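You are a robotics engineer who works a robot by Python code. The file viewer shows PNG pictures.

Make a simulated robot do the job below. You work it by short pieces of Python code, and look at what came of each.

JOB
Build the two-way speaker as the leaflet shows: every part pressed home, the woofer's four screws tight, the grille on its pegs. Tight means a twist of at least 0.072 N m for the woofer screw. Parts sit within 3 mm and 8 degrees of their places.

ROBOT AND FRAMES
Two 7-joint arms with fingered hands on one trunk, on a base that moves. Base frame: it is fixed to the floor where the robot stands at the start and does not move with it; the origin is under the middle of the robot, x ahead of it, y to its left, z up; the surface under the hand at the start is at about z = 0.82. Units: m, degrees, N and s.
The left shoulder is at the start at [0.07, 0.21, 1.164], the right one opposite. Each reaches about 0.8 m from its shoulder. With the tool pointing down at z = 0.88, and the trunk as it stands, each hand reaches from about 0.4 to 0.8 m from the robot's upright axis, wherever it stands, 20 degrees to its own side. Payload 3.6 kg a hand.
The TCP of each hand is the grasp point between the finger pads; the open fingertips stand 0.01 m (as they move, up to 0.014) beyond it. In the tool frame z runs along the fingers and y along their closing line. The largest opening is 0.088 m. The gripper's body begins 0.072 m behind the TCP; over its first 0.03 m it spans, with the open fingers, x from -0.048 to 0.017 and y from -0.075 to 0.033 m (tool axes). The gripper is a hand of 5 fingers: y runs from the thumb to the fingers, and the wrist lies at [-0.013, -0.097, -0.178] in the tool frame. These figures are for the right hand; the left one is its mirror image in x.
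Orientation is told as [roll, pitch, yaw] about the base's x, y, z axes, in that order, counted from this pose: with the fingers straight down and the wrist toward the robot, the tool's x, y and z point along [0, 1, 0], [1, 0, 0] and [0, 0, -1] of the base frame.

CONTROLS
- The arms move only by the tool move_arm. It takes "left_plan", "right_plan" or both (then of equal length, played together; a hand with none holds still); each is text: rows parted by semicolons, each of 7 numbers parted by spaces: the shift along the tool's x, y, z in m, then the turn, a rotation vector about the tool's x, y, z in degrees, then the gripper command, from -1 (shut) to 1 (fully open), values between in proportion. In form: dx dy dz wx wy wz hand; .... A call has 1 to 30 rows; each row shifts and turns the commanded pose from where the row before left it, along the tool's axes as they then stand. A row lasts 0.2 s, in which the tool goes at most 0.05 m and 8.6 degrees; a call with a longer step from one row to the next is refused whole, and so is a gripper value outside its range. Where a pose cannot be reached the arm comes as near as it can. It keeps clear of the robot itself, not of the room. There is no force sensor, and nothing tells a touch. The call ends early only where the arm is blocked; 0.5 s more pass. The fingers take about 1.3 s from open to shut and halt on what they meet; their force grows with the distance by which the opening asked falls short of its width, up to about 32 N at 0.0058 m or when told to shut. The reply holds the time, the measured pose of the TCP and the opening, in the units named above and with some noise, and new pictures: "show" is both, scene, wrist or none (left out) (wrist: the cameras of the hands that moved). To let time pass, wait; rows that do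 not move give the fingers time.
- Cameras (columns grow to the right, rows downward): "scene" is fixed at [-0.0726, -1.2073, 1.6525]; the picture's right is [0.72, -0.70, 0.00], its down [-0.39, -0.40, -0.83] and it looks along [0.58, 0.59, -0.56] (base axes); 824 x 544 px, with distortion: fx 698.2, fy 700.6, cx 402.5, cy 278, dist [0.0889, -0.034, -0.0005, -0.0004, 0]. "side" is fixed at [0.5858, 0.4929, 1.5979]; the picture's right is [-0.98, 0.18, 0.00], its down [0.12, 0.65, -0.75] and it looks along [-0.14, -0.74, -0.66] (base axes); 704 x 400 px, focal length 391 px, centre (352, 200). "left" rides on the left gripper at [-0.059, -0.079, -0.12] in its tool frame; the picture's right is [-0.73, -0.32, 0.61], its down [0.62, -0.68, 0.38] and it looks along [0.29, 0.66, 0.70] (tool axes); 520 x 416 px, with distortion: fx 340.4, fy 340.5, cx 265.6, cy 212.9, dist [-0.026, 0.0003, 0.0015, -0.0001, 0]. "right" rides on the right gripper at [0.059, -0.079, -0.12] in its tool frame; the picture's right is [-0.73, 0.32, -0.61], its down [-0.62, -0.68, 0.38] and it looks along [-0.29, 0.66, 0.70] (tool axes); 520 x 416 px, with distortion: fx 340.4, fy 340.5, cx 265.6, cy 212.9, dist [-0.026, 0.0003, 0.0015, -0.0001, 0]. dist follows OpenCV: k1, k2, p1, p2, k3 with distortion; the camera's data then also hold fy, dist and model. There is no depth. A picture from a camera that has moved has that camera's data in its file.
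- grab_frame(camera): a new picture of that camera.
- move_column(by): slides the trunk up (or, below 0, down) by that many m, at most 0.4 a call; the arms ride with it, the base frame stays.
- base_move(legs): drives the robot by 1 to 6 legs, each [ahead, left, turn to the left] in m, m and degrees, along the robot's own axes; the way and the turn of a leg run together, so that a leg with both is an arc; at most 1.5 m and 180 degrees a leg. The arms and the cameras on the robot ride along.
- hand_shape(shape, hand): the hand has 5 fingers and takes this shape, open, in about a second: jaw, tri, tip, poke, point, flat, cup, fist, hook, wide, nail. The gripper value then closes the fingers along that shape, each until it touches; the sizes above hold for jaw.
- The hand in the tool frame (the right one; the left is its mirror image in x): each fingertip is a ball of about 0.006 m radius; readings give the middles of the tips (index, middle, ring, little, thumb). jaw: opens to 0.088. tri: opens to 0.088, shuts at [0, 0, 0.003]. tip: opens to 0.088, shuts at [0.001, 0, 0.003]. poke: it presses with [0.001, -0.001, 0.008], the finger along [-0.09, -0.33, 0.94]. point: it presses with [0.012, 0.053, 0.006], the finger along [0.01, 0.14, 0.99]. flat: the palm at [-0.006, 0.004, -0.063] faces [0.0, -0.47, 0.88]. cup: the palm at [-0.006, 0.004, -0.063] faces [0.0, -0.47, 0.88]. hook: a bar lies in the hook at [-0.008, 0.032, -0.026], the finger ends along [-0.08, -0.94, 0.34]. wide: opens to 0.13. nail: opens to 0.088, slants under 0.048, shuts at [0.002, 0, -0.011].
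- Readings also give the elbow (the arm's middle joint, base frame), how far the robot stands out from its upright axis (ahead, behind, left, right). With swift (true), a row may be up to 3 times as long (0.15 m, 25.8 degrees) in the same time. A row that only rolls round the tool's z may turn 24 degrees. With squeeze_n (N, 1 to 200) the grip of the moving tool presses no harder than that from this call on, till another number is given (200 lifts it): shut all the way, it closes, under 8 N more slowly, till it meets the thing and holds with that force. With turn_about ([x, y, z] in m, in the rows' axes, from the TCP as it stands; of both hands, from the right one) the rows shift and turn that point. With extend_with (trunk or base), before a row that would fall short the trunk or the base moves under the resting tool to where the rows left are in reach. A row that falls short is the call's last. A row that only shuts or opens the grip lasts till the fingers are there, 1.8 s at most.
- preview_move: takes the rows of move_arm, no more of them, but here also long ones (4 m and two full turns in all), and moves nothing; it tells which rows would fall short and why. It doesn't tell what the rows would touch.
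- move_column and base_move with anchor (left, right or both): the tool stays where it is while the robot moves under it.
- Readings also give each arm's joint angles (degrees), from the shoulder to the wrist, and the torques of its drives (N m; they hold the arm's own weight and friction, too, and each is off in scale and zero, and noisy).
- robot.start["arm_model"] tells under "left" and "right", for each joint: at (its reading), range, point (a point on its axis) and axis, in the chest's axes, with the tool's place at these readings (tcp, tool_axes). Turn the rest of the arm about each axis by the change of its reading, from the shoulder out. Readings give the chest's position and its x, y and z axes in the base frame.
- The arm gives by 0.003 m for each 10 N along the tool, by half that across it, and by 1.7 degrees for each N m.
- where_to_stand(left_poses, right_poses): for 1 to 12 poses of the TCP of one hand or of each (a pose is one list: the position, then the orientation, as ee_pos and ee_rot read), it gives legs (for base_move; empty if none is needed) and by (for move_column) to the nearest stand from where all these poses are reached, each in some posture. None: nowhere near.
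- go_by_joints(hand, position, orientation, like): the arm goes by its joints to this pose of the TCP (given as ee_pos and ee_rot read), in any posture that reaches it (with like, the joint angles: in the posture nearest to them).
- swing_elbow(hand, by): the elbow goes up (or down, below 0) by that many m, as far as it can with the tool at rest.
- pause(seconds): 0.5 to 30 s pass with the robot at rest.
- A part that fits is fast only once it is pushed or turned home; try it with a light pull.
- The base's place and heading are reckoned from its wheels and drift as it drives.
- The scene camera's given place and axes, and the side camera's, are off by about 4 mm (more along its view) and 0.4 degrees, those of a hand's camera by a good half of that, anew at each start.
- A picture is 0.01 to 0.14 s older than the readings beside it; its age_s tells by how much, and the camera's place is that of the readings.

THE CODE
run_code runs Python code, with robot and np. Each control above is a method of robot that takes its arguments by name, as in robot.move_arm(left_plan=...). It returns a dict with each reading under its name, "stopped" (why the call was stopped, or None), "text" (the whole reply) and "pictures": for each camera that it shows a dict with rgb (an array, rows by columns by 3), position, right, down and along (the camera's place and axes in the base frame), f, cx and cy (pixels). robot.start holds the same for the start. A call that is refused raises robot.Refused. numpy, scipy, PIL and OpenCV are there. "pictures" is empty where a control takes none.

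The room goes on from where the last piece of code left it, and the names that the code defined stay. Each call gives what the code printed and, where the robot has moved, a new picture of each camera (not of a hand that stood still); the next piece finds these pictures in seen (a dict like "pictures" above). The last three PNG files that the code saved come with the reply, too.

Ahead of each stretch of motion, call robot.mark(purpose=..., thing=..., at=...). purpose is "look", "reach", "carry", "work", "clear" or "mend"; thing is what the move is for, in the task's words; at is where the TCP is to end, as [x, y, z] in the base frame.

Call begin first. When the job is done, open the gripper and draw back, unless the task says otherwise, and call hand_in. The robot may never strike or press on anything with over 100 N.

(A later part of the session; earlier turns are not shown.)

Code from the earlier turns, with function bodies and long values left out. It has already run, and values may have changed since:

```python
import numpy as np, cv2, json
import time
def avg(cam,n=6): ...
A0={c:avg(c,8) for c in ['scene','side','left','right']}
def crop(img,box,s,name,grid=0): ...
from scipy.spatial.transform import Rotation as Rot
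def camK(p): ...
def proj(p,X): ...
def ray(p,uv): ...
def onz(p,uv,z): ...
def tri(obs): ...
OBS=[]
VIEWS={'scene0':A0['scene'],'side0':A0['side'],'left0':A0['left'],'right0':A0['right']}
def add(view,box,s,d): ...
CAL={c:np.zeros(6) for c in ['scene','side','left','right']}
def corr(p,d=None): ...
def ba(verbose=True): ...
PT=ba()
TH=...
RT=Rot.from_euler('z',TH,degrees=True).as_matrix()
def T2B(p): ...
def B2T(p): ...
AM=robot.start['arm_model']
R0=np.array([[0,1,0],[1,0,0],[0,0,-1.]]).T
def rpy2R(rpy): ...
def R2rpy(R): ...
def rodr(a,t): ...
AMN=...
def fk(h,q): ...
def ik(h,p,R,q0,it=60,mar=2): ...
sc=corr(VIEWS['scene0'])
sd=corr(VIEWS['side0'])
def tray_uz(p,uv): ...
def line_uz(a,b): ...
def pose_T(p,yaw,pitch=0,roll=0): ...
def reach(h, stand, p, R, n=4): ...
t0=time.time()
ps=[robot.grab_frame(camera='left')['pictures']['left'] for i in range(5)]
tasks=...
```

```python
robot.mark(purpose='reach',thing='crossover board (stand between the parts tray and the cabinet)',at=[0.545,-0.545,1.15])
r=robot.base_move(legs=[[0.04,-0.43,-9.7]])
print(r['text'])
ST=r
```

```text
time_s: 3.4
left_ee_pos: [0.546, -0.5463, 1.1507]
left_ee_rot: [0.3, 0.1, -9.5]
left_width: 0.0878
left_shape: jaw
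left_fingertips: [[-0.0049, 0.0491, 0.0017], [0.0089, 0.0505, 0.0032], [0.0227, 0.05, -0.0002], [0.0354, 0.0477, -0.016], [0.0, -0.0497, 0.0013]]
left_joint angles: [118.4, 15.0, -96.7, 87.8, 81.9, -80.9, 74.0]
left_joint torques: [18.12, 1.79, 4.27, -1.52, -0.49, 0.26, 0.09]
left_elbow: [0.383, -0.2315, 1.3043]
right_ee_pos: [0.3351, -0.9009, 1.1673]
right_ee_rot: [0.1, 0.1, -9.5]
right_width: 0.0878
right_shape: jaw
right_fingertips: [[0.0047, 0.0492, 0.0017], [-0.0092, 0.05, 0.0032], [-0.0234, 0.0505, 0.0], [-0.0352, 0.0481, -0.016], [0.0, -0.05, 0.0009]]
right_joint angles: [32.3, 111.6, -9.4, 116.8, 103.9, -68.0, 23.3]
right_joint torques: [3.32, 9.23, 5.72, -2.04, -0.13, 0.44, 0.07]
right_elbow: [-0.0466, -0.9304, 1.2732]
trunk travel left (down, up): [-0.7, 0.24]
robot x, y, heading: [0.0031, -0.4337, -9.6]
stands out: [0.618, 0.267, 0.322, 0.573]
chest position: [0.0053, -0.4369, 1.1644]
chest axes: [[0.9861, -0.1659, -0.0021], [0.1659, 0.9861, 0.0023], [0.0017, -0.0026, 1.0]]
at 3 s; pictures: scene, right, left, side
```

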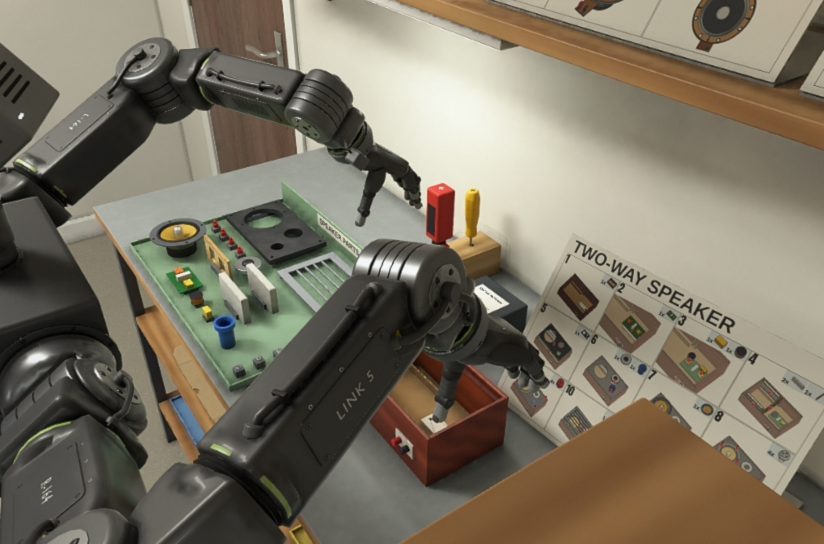

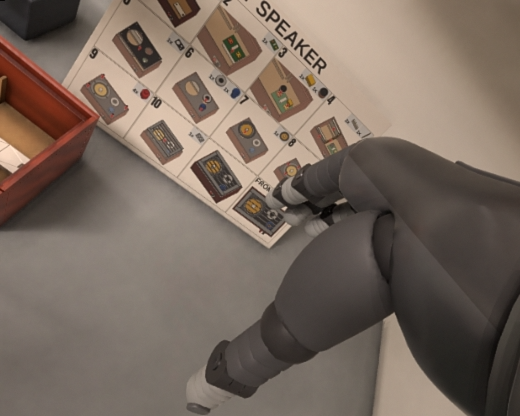

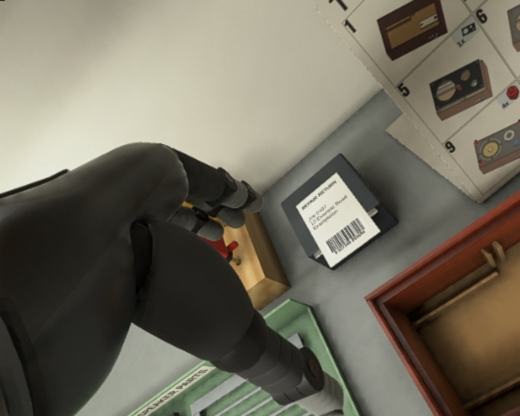

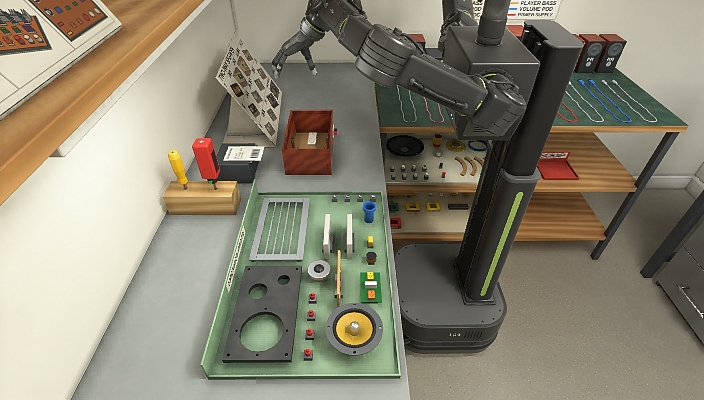

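```python
def snap(cam,name,n=5,stand=1):
    p=avg(cam,n); p['cam']=cam; p['stand']=stand; VIEWS[name]=p; return p
for c in ['scene','side','left','right']: snap(c,c+'1',8)
crop(VIEWS['right1'],(0,0,390,260),4,'a.png',20)
crop(VIEWS['left1'],(220,140,520,416),5,'b.png',10)
crop(VIEWS['side1'],(270,100,350,185),14,'c.png',10)
```

```text
at 3 s; pictures: a.png, b.png, c.png
```

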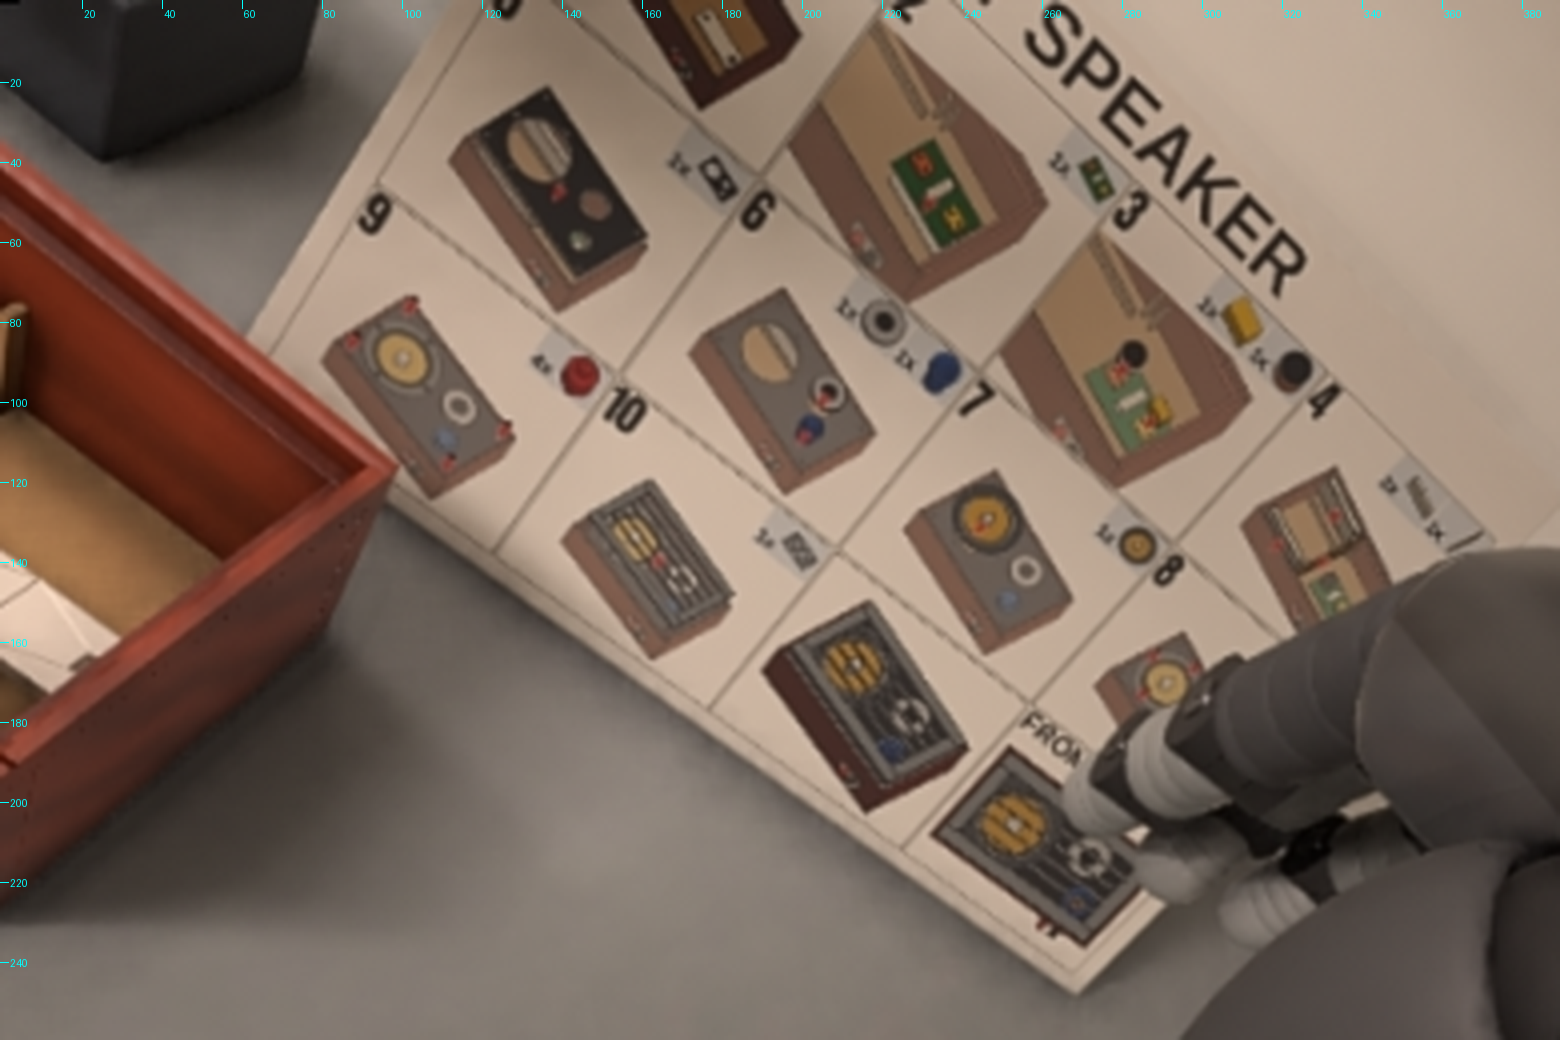

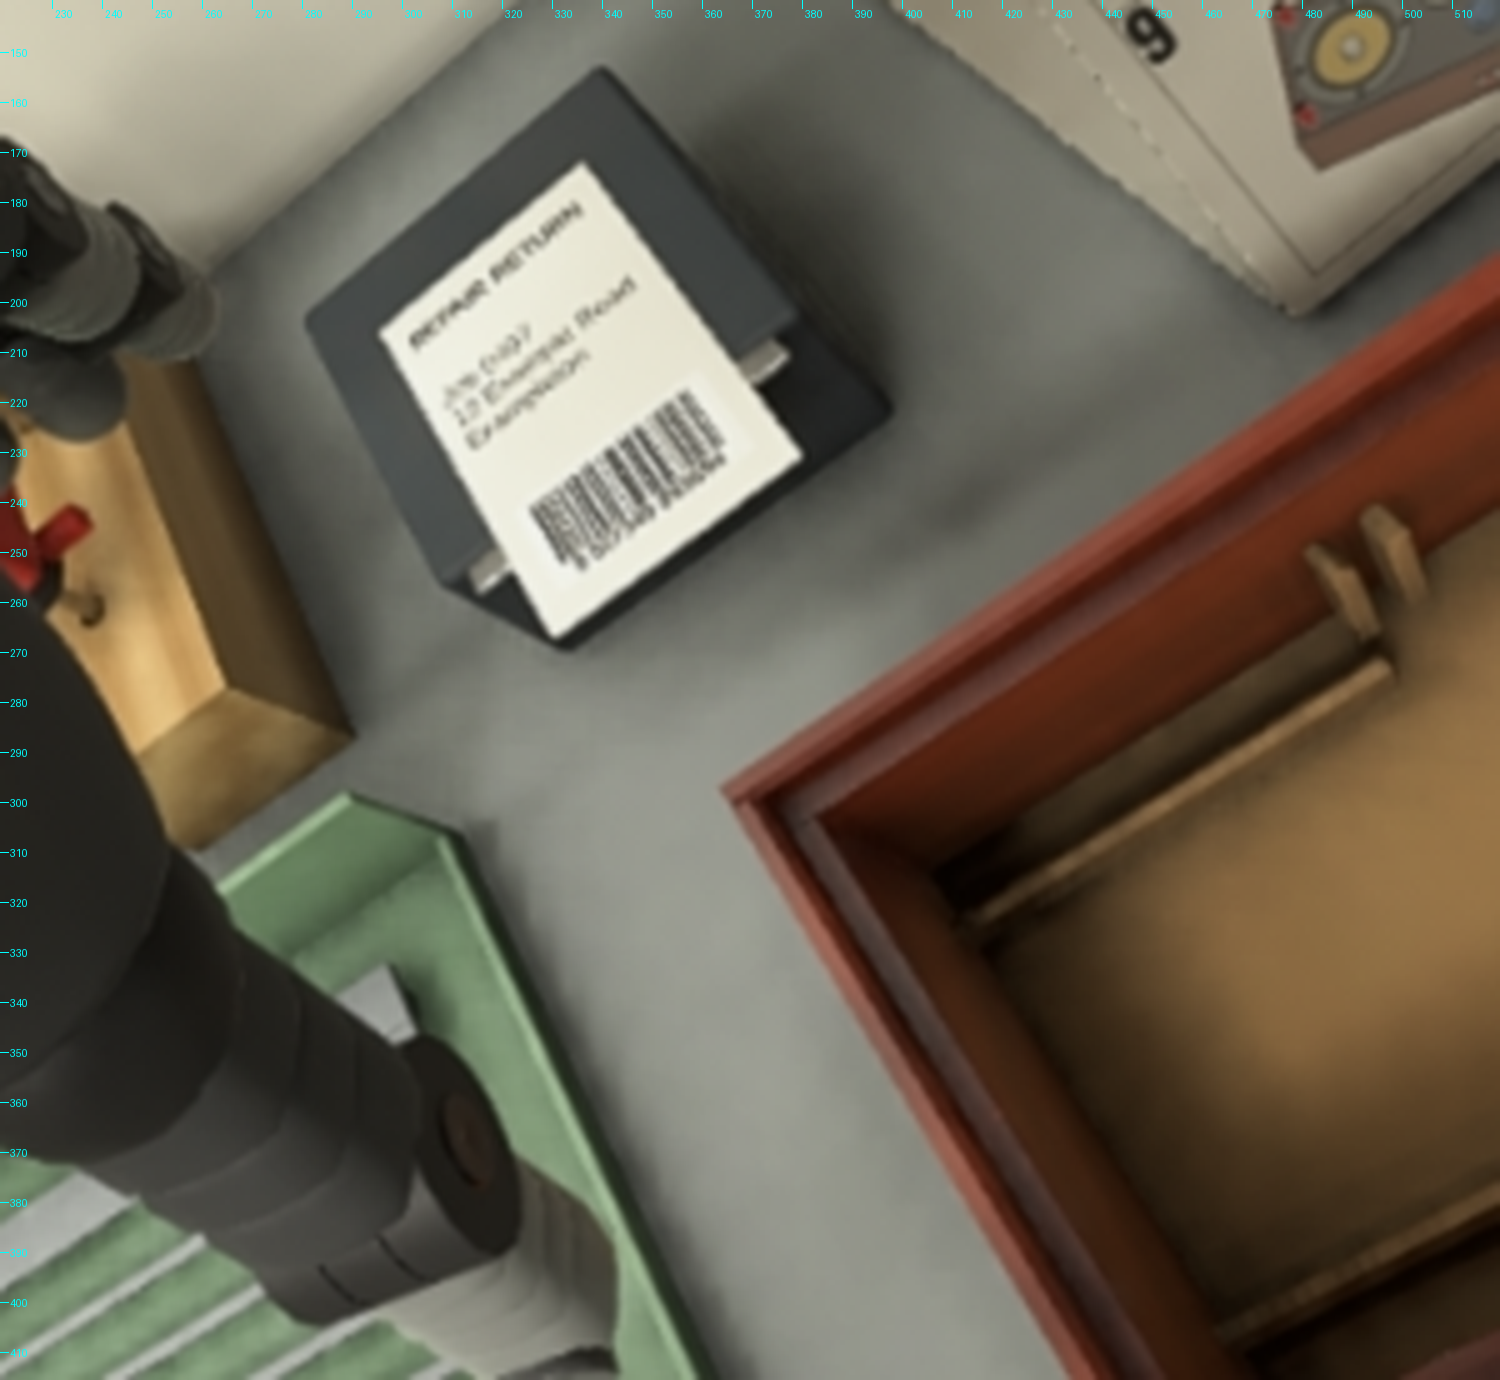

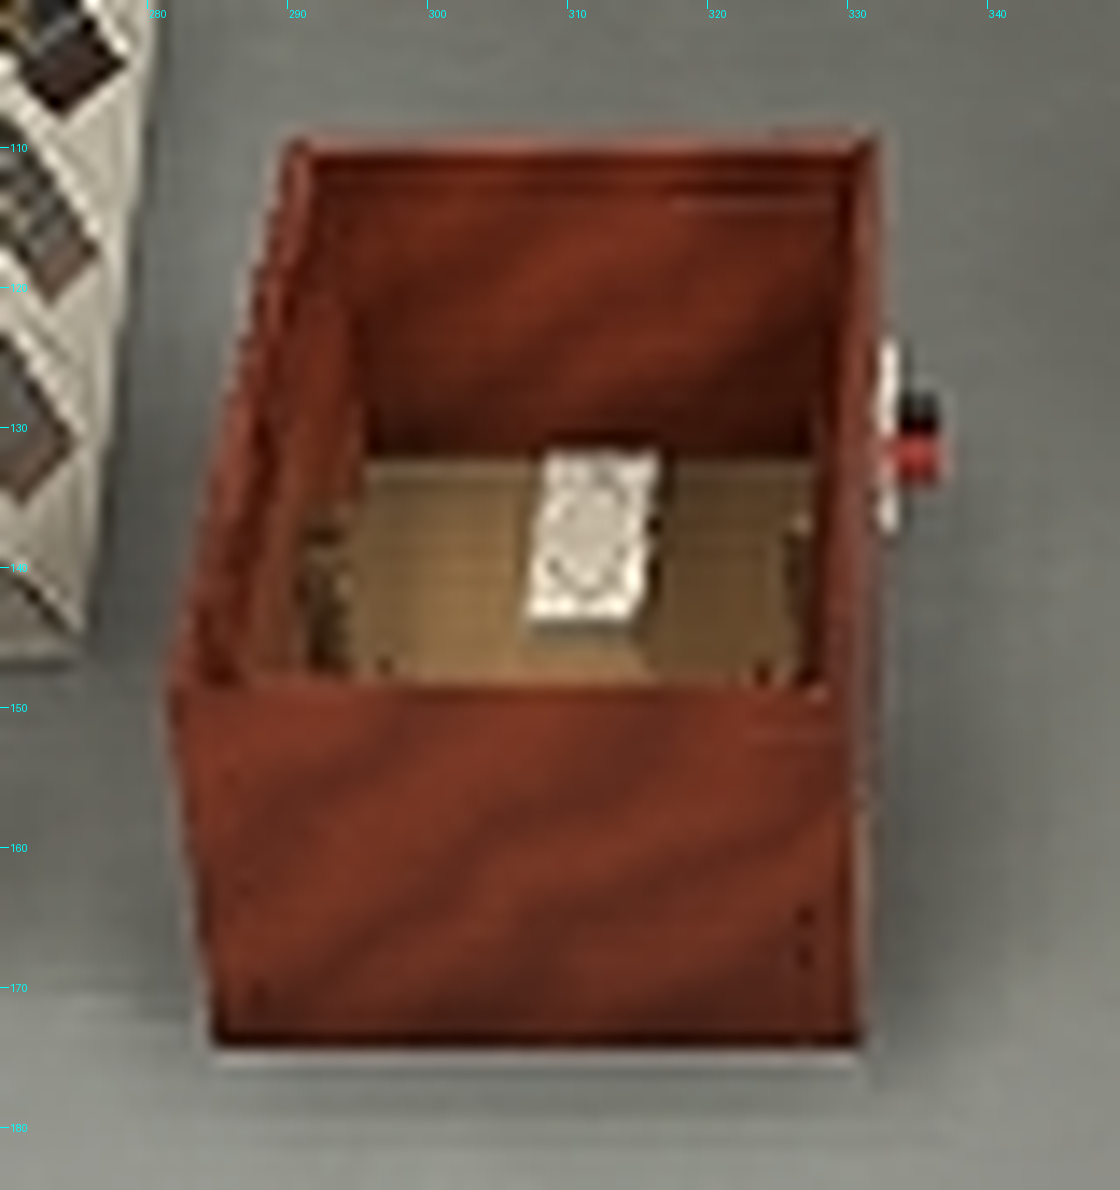

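```python
for k in ['scene0','side0','left0','right0']: VIEWS[k]['stand']=0
add('right1',(0,0),4,dict(c_pm=(399,467),cb_pm=(324,634),lf_c=(1077,994)))
add('left1',(220,140),5,dict(c_pp=(719,790),lab_pp=(378,334),lab_pm=(584,160),lab_mm=(804,457),lab_mp=(555,639),hole_r=(90,611),blk_mm=(227,687),trayb_pm=(347,794),g_pm=(387,962),
    rib1=(1384,660),rib0=(955,918),slotA=(1320,555),slotB=(1376,515)))
add('side0',(270,100),14,dict(c_pm=(285,133),c_mm=(880,133),c_pp=(167,682),c_mp=(872,682),cb_pp=(211,1049),cb_mp=(864,1049),so_pm=(543,450),so_mm=(660,450),so_pp=(527,612),so_mp=(640,612)))
add('scene0',(330,300),7,dict(slotA=(820,508),slotB=(853,545),rib1=(762,636),rib0=(505,388)))
add('scene0',(395,170),7,dict(trayb_pm=(124,834)))
add('side0',(155,100),7.5,dict(trayb_pm=(748,594)))
add('right0',(0,0),2.8,dict(trayb_pm=(654,535)))
CAL['st0']=np.zeros(3)
VN={}
from scipy.sparse import lil_matrix
def corr(p,cal=None,vn=None):
    cal=CAL if cal is None else cal
    d=cal[p['cam']].copy()
    if vn is None: vn=p.get('vn')
    K,ds,R,c=camK(p)
    if vn is not None: d=d+vn
    q=dict(p); R2=Rot.from_rotvec(d[3:]).as_matrix()@R; c2=c+R.T@d[:3]
    if p.get('stand',1)==0 or p['cam'] in('scene','side'):
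        s=cal['st0']; Rz=Rot.from_euler('z',s[2]).as_matrix(); o=np.array([0,-.43,0])
        c2=Rz@(c2-o)+o+np.array([s[0],s[1],0]); R2=R2@Rz.T
    q['position']=c2; q['right'],q['down'],q['along']=R2
    return q
def fproj(q,X):
    R=np.array([q['right'],q['down'],q['along']]); Xc=(np.atleast_2d(X)-q['position'])@R.T
    x=Xc[:,0]/Xc[:,2]; y=Xc[:,1]/Xc[:,2]; k1,k2,p1,p2,k3=q.get('dist',np.zeros(5)); r2=x*x+y*y; f=1+k1*r2+k2*r2*r2
    return np.c_[q['f']*(x*f+2*p1*x*y+p2*(r2+2*x*x))+q['cx'],q.get('fy',q['f'])*(y*f+p1*(r2+2*y*y)+2*p2*x*y)+q['cy']]
EXTRA=[]
def ba(show=None,thr=.9):
    global PT
    cnt={}
    for o in OBS: cnt[o[0]]=cnt.get(o[0],0)+1
    names=sorted(n for n in cnt if cnt[n]>1); idx={n:i for i,n in enumerate(names)}
    X0=np.array([PT[n] if n in PT else tri([(corr(VIEWS[v]),uv) for n2,v,uv in OBS if n2==n])[0] for n in names])
    cams=['scene','side','left','right']; byv={}
    for n,v,uv in OBS:
        if n in idx: byv.setdefault(v,[]).append((idx[n],uv))
    hv=[v for v in byv if VIEWS[v]['cam'] in('left','right')]
    n0=27+6*len(hv)
    I={v:np.array([i for i,_ in l]) for v,l in byv.items()}; U={v:np.array([u for _,u in l]) for v,l in byv.items()}
    pri=np.r_[np.concatenate([(1 if c in('scene','side') else .6)*np.array([.003,.003,.006,.005,.005,.005]) for c in cams]),[.01,.01,.015],np.tile([.0005]*3+[.0015]*3,len(hv))]
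    def f(x):
        cal={c:x[i*6:i*6+6] for i,c in enumerate(cams)}; cal['st0']=x[24:27]
        X=x[n0:].reshape(-1,3); r=[]
        for v in byv:
            vn=x[27+6*hv.index(v):33+6*hv.index(v)] if v in hv else np.zeros(6)
            r.append(((fproj(corr(VIEWS[v],cal,vn),X[I[v]])-U[v])/0.4).ravel())
        r.append(x[:n0]/pri)
        return np.concatenate(r)
    x0=np.r_[np.concatenate([CAL[c] for c in cams]),CAL['st0'],np.concatenate([VIEWS[v].get('vn',np.zeros(6)) for v in hv]),X0.ravel()]
    m=len(f(x0)); S=lil_matrix((m,len(x0)),dtype=int); row=0
    for v in byv:
        ci=cams.index(VIEWS[v]['cam']); k=2*len(I[v])
        S[row:row+k,ci*6:ci*6+6]=1; S[row:row+k,24:27]=1
        if v in hv: S[row:row+k,27+6*hv.index(v):33+6*hv.index(v)]=1
        for j,i in enumerate(I[v]): S[row+2*j:row+2*j+2,n0+3*i:n0+3*i+3]=1
        row+=k
    for i in range(n0): S[row+i,i]=1
    from scipy.optimize._numdiff import approx_derivative,group_columns
    S=S.tocsr(); grp=group_columns(S); x=x0.copy()
    for it in range(8):
        r=f(x); J=approx_derivative(f,x,method='2-point',abs_step=1e-6,sparsity=(S,grp)).toarray()
        w=1/np.sqrt(1+(r/1.5)**2); w[-n0:]=1
        H=J.T@(J*w[:,None]); dx=np.linalg.solve(H+1e-3*np.eye(len(x)),-J.T@(w*r)); x+=dx
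        if np.abs(dx).max()<1e-5: break
    for ci,c in enumerate(cams): CAL[c]=x[ci*6:ci*6+6]
    CAL['st0']=x[24:27]
    for i,v in enumerate(hv): VIEWS[v]['vn']=x[27+6*i:33+6*i]
    PT={n:x[n0:].reshape(-1,3)[i] for n,i in idx.items()}
    sd_=np.sqrt(np.diag(np.linalg.inv(H+1e-3*np.eye(len(x)))))
    for ci,c in enumerate(cams): print(c,np.round(CAL[c][:3]*1000,1),np.round(np.degrees(CAL[c][3:]),2),'sd',np.round(sd_[ci*6:ci*6+3]*1000,1))
    print('st0',CAL['st0'][:2]*1000,np.degrees(CAL['st0'][2]))
    for v in hv[-4:]: print(' vn',v,np.round(VIEWS[v]['vn'][:3]*1000,1),np.round(np.degrees(VIEWS[v]['vn'][3:]),2))
    for n in names:
        bad=[(v,np.round(fproj(corr(VIEWS[v]),PT[n])[0]-uv,1).tolist()) for n2,v,uv in OBS if n2==n and np.abs(fproj(corr(VIEWS[v]),PT[n])[0]-uv).max()>thr]
        if bad or (show and any(n.startswith(s) for s in show)): print(n,B2T(PT[n]),'sd',np.round(sd_[n0+3*idx[n]:n0+3*idx[n]+3]*1000,1),bad)
ba(show=['c_','cb_','so','rib','slot','xo','cap','coil'])
RZT=Rot.from_euler('z',TH,degrees=True).as_matrix()
def RT_(yaw=0,pitch=0,roll=0): return RZT@rpy2R([roll,pitch,yaw])
def cur(h,st=None):
    st=ST if st is None else st
    return np.array(st[h+'_ee_pos'],float),rpy2R(st[h+'_ee_rot'])
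CMD={h:[*cur(h),1.0] for h in('left','right')}
WMAX={'left':.088,'right':.088}
def W2G(w,h='left'): return float(np.clip(2*w/WMAX[h]-1,-1,1))
def sample(h,wps,acc=.35,start=None):
    # wps: dicts p(base),R,g,v(max m/s),w(deg/s),b(blend radius)
    p0,Rr0,g0=CMD[h] if start is None else start
    P=[p0];Rs=[Rr0];G=[g0];V=[0];Wm=[0];Bl=[0]
    for w in wps:
        P.append(np.array(w.get('p',P[-1]),float)); Rs.append(w.get('R',Rs[-1])); G.append(w.get('g',G[-1])); V.append(w.get('v',.22)); Wm.append(w.get('w',38)); Bl.append(w.get('b',.03))
    n=len(P)-1; P=np.array(P)
    from scipy.spatial.transform import Slerp
    sl=Slerp(np.arange(n+1),Rot.from_matrix(np.array(Rs)))
    L=np.linalg.norm(np.diff(P,axis=0),axis=1)
    s=np.linspace(0,n,200*n+1); pos=np.array([np.interp(s,np.arange(n+1),P[:,k]) for k in range(3)]).T
    for i in range(1,n):
        b=min(Bl[i],L[i-1]*.5,L[i]*.5)
        if b<1e-4: continue
        a0=i-b/L[i-1]; a1=i+b/L[i]; A=P[i]+(P[i-1]-P[i])*b/L[i-1]; C=P[i]+(P[i+1]-P[i])*b/L[i]
        m=(s>=a0)&(s<=a1); t=np.interp(s[m],[a0,i,a1],[0,.5,1])[:,None]
        pos[m]=(1-t)**2*A+2*t*(1-t)*P[i]+t**2*C
    rot=sl(s); seg=np.minimum(np.floor(s[:-1]+1e-9).astype(int)+1,n)
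    dp=np.linalg.norm(np.diff(pos,axis=0),axis=1); da=np.degrees((rot[:-1].inv()*rot[1:]).magnitude())
    ds=np.maximum(np.maximum(dp,da*.22/38),1e-7)
    vm=ds/np.maximum(np.maximum(dp/np.array(V)[seg],da/np.array(Wm)[seg]),1e-7/.2)
    v=np.r_[0,np.minimum(vm[:-1],vm[1:]),0]
    for i in range(1,len(v)): v[i]=min(v[i],np.sqrt(v[i-1]**2+2*acc*ds[i-1]))
    for i in range(len(v)-2,-1,-1): v[i]=min(v[i],np.sqrt(v[i+1]**2+2*acc*ds[i]))
    t=np.r_[0,np.cumsum(2*ds/np.maximum(v[:-1]+v[1:],1e-6))]
    N=max(1,int(np.ceil(t[-1]/.2-1e-6))); sk=np.interp(np.linspace(0,t[-1],N+1)[1:],t,s); sk[-1]=n
    return [(np.array([np.interp(x,s,pos[:,k]) for k in range(3)]),sl(min(x,n)).as_matrix(),float(np.interp(x,np.arange(n+1),G))) for x in sk]
def torows(start,poses):
    p,R=start[0],start[1]; rows=[]
    for p2,R2,g in poses:
        d=R.T@(p2-p); w=Rot.from_matrix(R.T@R2).as_rotvec(degrees=True)
        rows.append('%.5f %.5f %.5f %.3f %.3f %.3f %.3f'%(*d,*w,g)); p,R=p2,R2
    return ';'.join(rows)
def preview(h,wps):
    ps=sample(h,wps); print(len(ps),'rows'); r=robot.preview_move(**{h+'_plan':torows(CMD[h],ps[::max(1,int(np.ceil(len(ps)/29)))]+[ps[-1]] if len(ps)>30 else ps)}); print(r['text'])
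LOG=[]
def report(h):
    p,R=cur(h); e=B2T(p-CMD[h][0])*1000; er=RZT.T@Rot.from_matrix(R@CMD[h][1].T).as_rotvec(degrees=True)
    print(h,'t',ST['time_s'],'T',B2T(p),'rpy',np.round(R2rpy(RZT.T@R),1),'err mm',np.round(e,1),'deg',np.round(er,1),'w',ST[h+'_width'],'chest',ST['chest position'][2],'\n   q',ST[h+'_joint angles'],'\n   tq',ST[h+'_joint torques'],'stopped',ST['stopped'])
def play(plans,**kw):
    global ST
    N=max(len(v) for v in plans.values())
    for h in plans: plans[h]=plans[h]+[plans[h][-1]]*(N-len(plans[h]))
    for i in range(0,N,30):
        args={h+'_plan':torows(CMD[h],v[i:i+30]) for h,v in plans.items()}
        ST=robot.move_arm(**args,**kw); LOG.append({k:v for k,v in ST.items() if k!='pictures'})
        for h,v in plans.items(): CMD[h]=list(v[i:i+30][-1])
        extra=[l for l in ST['text'].split('\n') if not any(l.startswith(k) for k in('time_s','left_','right_','trunk travel','robot x','stands out','chest '))]
        if extra: print('TEXT:',extra)
        if ST['stopped']: break
    for h in plans: report(h)
    return ST
def go(h,wps,pre=(),post=(),**kw): return play({h:list(pre)+sample(h,wps)+list(post)},**kw)
def WP(p,R=None,**k):
    d=dict(p=T2B(p),**k)
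    if R is not None: d['R']=R
    return d
preview('left',[WP([.46,-.05,1.0],RT_(0),b=.1),WP([.44,.03,.93],RT_(0),g=W2G(.06))])
preview('left',[WP([.44,.03,.85],RT_(0),g=W2G(.06))])
preview('left',[WP([.435,-.11,.85],RT_(0,0,-12),g=W2G(.06))])
preview('left',[WP([.62,-.632,.865],RT_(0,0,-12),g=W2G(.06))])
```

```text
scene [0.8 1.2 0.5] [ 0.37 -0.07 -0.07] sd [2.4 2.4 4.3]
side [ 1.5 -0.9  2.7] [ 0.07 -0.09  0.23] sd [2.2 2.4 3.4]
left [-0.8  0.4  1.4] [ 0.05  0.18 -0.01] sd [1.5 1.4 2. ]
right [ 0.4 -0.1  0.5] [ 0.09 -0.1  -0.15] sd [1.4 1.4 1.9]
st0 [ 0.4794 -0.8078] 0.14919162759883062
 vn left0 [-0.  -0.4  0.2] [-0.06  0.05  0.09]
 vn right0 [-0.4  0.2 -0.2] [0.08 0.1  0.02]
 vn right1 [ 0.4 -0.2  0.2] [-0.05 -0.13 -0.05]
 vn left1 [-0.   0.4 -0.2] [ 0.07 -0.01 -0.09]
c_mm [ 0.5481 -0.6659  0.9219] sd [2.2 1.9 2.6] []
c_mp [ 0.5452 -0.4192  0.9228] sd [2.2 2.1 2.4] [('side0', [-1.0, -0.2])]
c_pm [ 0.6966 -0.6644  0.9204] sd [2.2 1.7 2.3] []
c_pp [ 0.6946 -0.4161  0.9228] sd [2.2 1.8 2.3] []
cap [ 0.4347 -0.1088  0.8509] sd [2.5 2.8 2.5] []
cb_mp [ 0.5474 -0.4163  0.823 ] sd [2.2 2.1 2.7] []
cb_pm [ 0.6924 -0.6661  0.826 ] sd [3.  2.  3.8] []
coil [ 0.435  -0.0538  0.8502] sd [2.6 2.9 2.5] []
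rib0 [ 0.6681 -0.4288  0.848 ] sd [2.2 1.8 2.7] [('scene0', [1.2, -0.1])]
rib1 [ 0.6665 -0.5356  0.8483] sd [2.1 1.7 2.6] []
slotA [ 0.6805 -0.5379  0.8828] sd [2.1 1.7 2.5] []
slotB [ 0.6815 -0.5509  0.881 ] sd [2.1 1.7 2.5] [('scene0', [0.9, -0.2])]
so_mp [ 0.607  -0.5673  0.8431] sd [2.3 1.9 2.7] []
so_pp [ 0.6349 -0.5668  0.8434] sd [2.3 1.9 2.7] []
sock1 [ 0.621  -0.5741  0.8426] sd [2.3 1.9 2.7] []
xo_mm [ 0.416  -0.0116  0.8369] sd [2.7 3.  2.5] []
xo_mp [0.416  0.0726 0.8362] sd [2.9 3.2 2.6] []
xo_or [0.4393 0.057  0.8471] sd [2.9 3.1 2.5] []
xo_pm [ 0.4631 -0.0108  0.8378] sd [2.7 2.9 2.5] []
xo_pp [0.4629 0.073  0.8369] sd [2.9 3.2 2.6] []
xo_ye [0.4393 0.0031 0.8462] sd [2.8 3.  2.5] []
16 rows
every row is in reach
left fingertips at the last pose, as now bent (base frame): [[0.485, -0.058, 0.927], [0.488, -0.044, 0.926], [0.49, -0.031, 0.928], [0.491, -0.017, 0.944], [0.388, -0.036, 0.928]]
17 rows
every row is in reach
left fingertips at the last pose, as now bent (base frame): [[0.485, -0.058, 0.847], [0.488, -0.045, 0.846], [0.491, -0.031, 0.849], [0.491, -0.018, 0.865], [0.388, -0.036, 0.848]]
15 rows
every row is in reach
left fingertips at the last pose, as now bent (base frame): [[0.456, -0.195, 0.848], [0.459, -0.182, 0.844], [0.462, -0.168, 0.844], [0.463, -0.152, 0.857], [0.359, -0.173, 0.848]]
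11 rows
every row is in reach
left fingertips at the last pose, as now bent (base frame): [[0.548, -0.742, 0.865], [0.551, -0.728, 0.862], [0.554, -0.714, 0.862], [0.555, -0.698, 0.874], [0.451, -0.72, 0.865]]
at 3 s; pictures: scene, side
```

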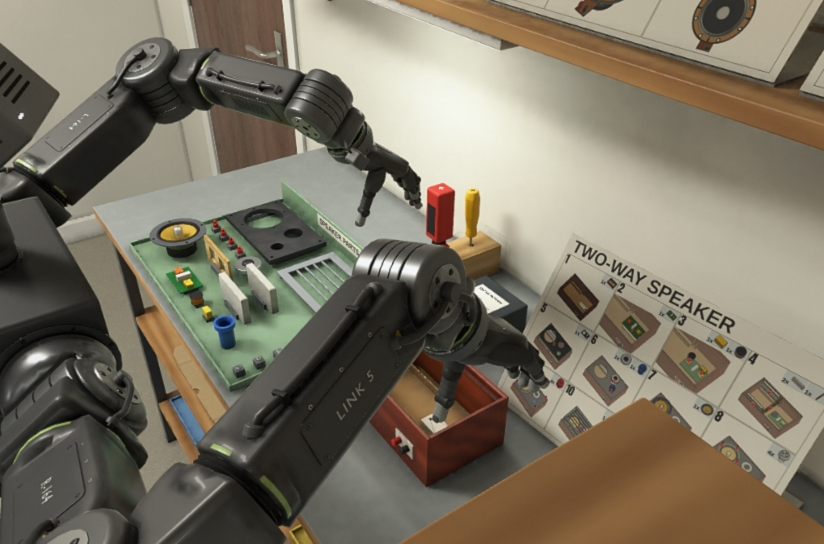

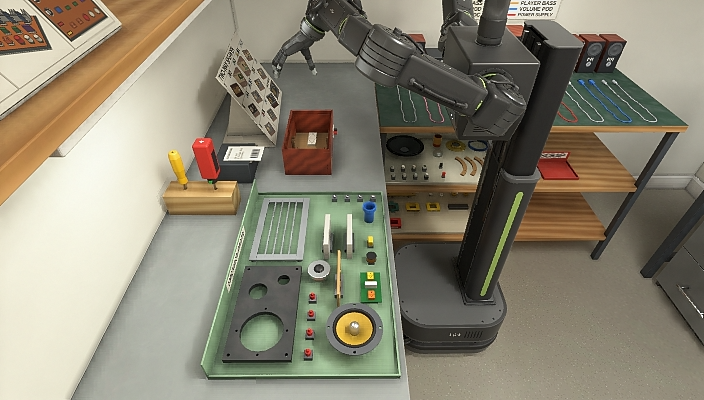

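```python
robot.mark(purpose='reach',thing='crossover board',at=T2B([.44,.03,.85]).round(3).tolist())
ST=robot.hand_shape(shape='tri',hand='left'); print(ST['text'])
CMD['left']=[(CMD['left'][0]+cur('left')[0])/2,rpy2R([0.15,0.1,-9.55]),1.0]
go('left',[WP([.47,-.06,1.0],RT_(0),b=.1,g=W2G(.06)),WP([.44,.025,.925],RT_(0),g=W2G(.046))])
print(ST['left_fingertips'])
p=snap('left','L2')
crop(p,(0,0,520,416),2.8,'a.png',20)
```

```text
time_s: 4.2
left_ee_pos: [0.5449, -0.5453, 1.1502]
left_ee_rot: [0.2, 0.1, -9.5]
left_width: 0.0862
left_shape: tri
left_fingertips: [[-0.0068, 0.0489, 0.0023], [0.0075, 0.0502, 0.0032], [0.021, -0.0056, -0.0433], [0.031, -0.0067, -0.046], [0.0, -0.0497, 0.0013]]
left_joint angles: [118.4, 15.0, -96.7, 87.8, 81.9, -80.9, 74.0]
left_joint torques: [18.23, 0.74, 4.11, -1.92, -0.46, 0.14, 0.09]
left_elbow: [0.3777, -0.2317, 1.3065]
right_ee_pos: [0.3367, -0.8993, 1.1683]
right_ee_rot: [0.0, 0.1, -9.5]
right_width: 0.0878
right_shape: jaw
right_fingertips: [[0.0047, 0.0492, 0.0017], [-0.0092, 0.05, 0.0032], [-0.0234, 0.0505, 0.0], [-0.0352, 0.0481, -0.016], [0.0, -0.05, 0.0009]]
right_joint angles: [32.2, 111.7, -9.3, 116.9, 103.9, -68.0, 23.3]
right_joint torques: [3.75, 8.69, 5.29, -2.34, -0.12, 0.44, 0.02]
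right_elbow: [-0.0466, -0.9304, 1.2732]
trunk travel left (down, up): [-0.7, 0.24]
robot x, y, heading: [0.003, -0.4337, -9.6]
stands out: [0.618, 0.267, 0.323, 0.572]
chest position: [0.0044, -0.4356, 1.1644]
chest axes: [[0.9862, -0.1658, -0.0022], [0.1658, 0.9862, 0.0014], [0.0019, -0.0017, 1.0]]
TEXT: ["left joints allow a turn about the tool's z of: [80.0, -50.0]"]
left t 8.9 T [0.4385 0.0267 0.9243] rpy [0.2 0.  0.1] err mm [-1.5  1.7 -0.7] deg [0.2 0.  0.1] w 0.0446 chest 1.1654 
   q [117.9, 116.5, -121.2, 125.4, 68.3, -56.0, 14.1] 
   tq [2.31, -5.64, 4.63, 0.61, -0.02, 0.49, 0.05] stopped None
[[-0.0068, 0.0277, 0.0037], [0.0071, 0.0294, 0.0027], [0.0212, -0.0057, -0.0465], [0.0297, -0.0067, -0.052], [0.0001, -0.0298, 0.0031]]
at 9 s; pictures: scene, left, side, a.png
```

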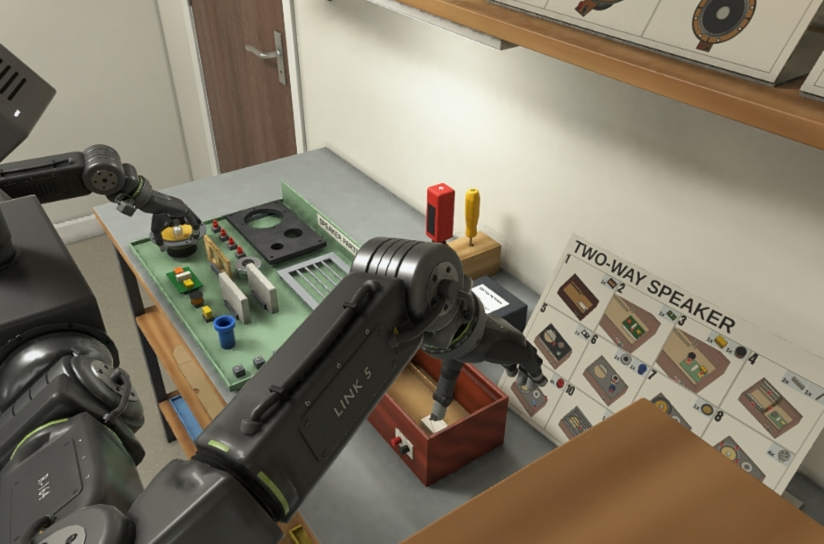

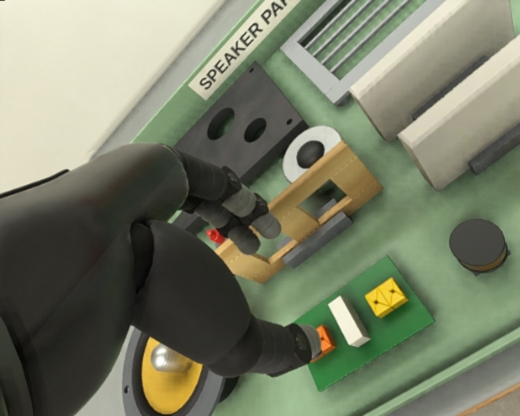

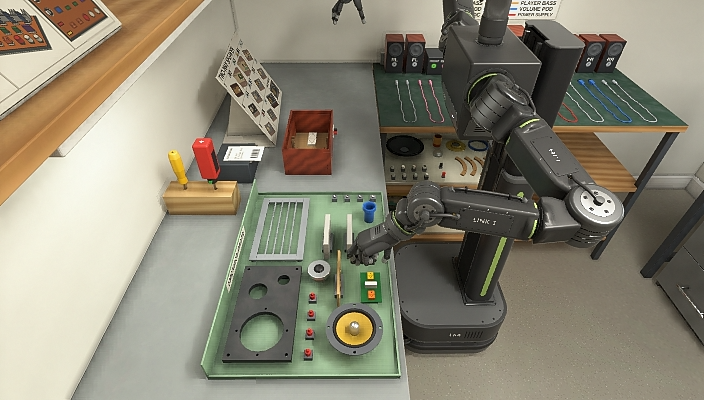

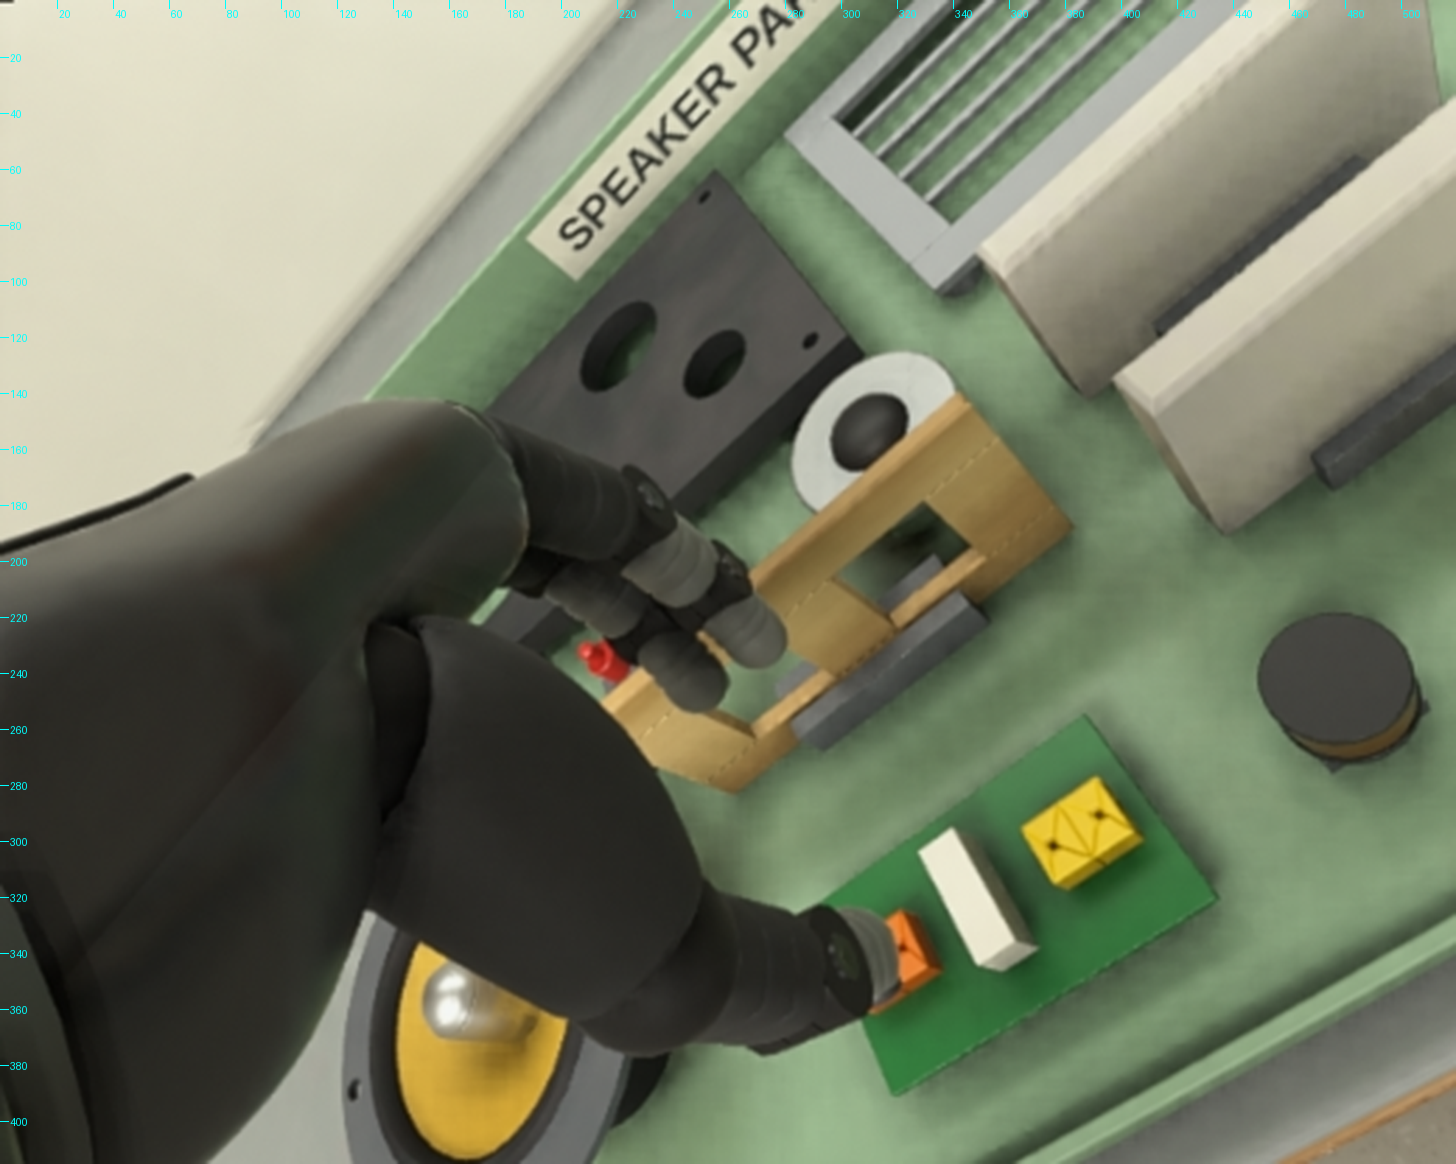

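```python
def camtool(p,st,h='left'):
    P,R=cur(h,st); K,d,Rc,c=camK(p)
    return R.T@(c-P),Rc@R
for p,st,h in ((VIEWS['left0'],robot.start,'left'),(VIEWS['L2'],ST,'left'),(VIEWS['left1'],r,'left'),(VIEWS['right0'],robot.start,'right'),(VIEWS['right1'],r,'right')):
    try:
        a,b=camtool(p,st,h); print(h,a,b.ravel())
    except Exception as e: print(e)
def fkbase(st,h):
    P,R,_,_=fk(h,st[h+'_joint angles']); C=np.array(st['chest axes']).T
    return C@P+np.array(st['chest position']),C@R
print(fkbase(ST,'left')[0],cur('left')[0],CMD['left'][0])
crop(VIEWS['L2'],(285,210,520,400),6,'a.png',10)
crop(VIEWS['L2'],(180,20,440,290),5,'b.png',10)
```

```text
left [-0.0587 -0.0804 -0.1202] [-0.7277 -0.3223  0.6054  0.6224 -0.6812  0.3854  0.2882  0.6573  0.6964]
left [-0.0608 -0.0799 -0.1221] [-0.7283 -0.3224  0.6047  0.6222 -0.681   0.3862  0.2873  0.6575  0.6966]
left [-0.0605 -0.0784 -0.12  ] [-0.7266 -0.3235  0.6061  0.6231 -0.682   0.383   0.2895  0.6559  0.6971]
right [ 0.0602 -0.0767 -0.1215] [-0.7256  0.3235 -0.6073 -0.6244 -0.6804  0.3836 -0.2891  0.6575  0.6957]
right [ 0.0614 -0.078  -0.1211] [-0.7271  0.3239 -0.6053 -0.6235 -0.6806  0.3847 -0.2874  0.6571  0.6968]
[ 0.4344 -0.0482  0.9259] [ 0.4366 -0.0491  0.9243] [ 0.4377 -0.0511  0.925 ]
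at 9 s; pictures: a.png, b.png
```

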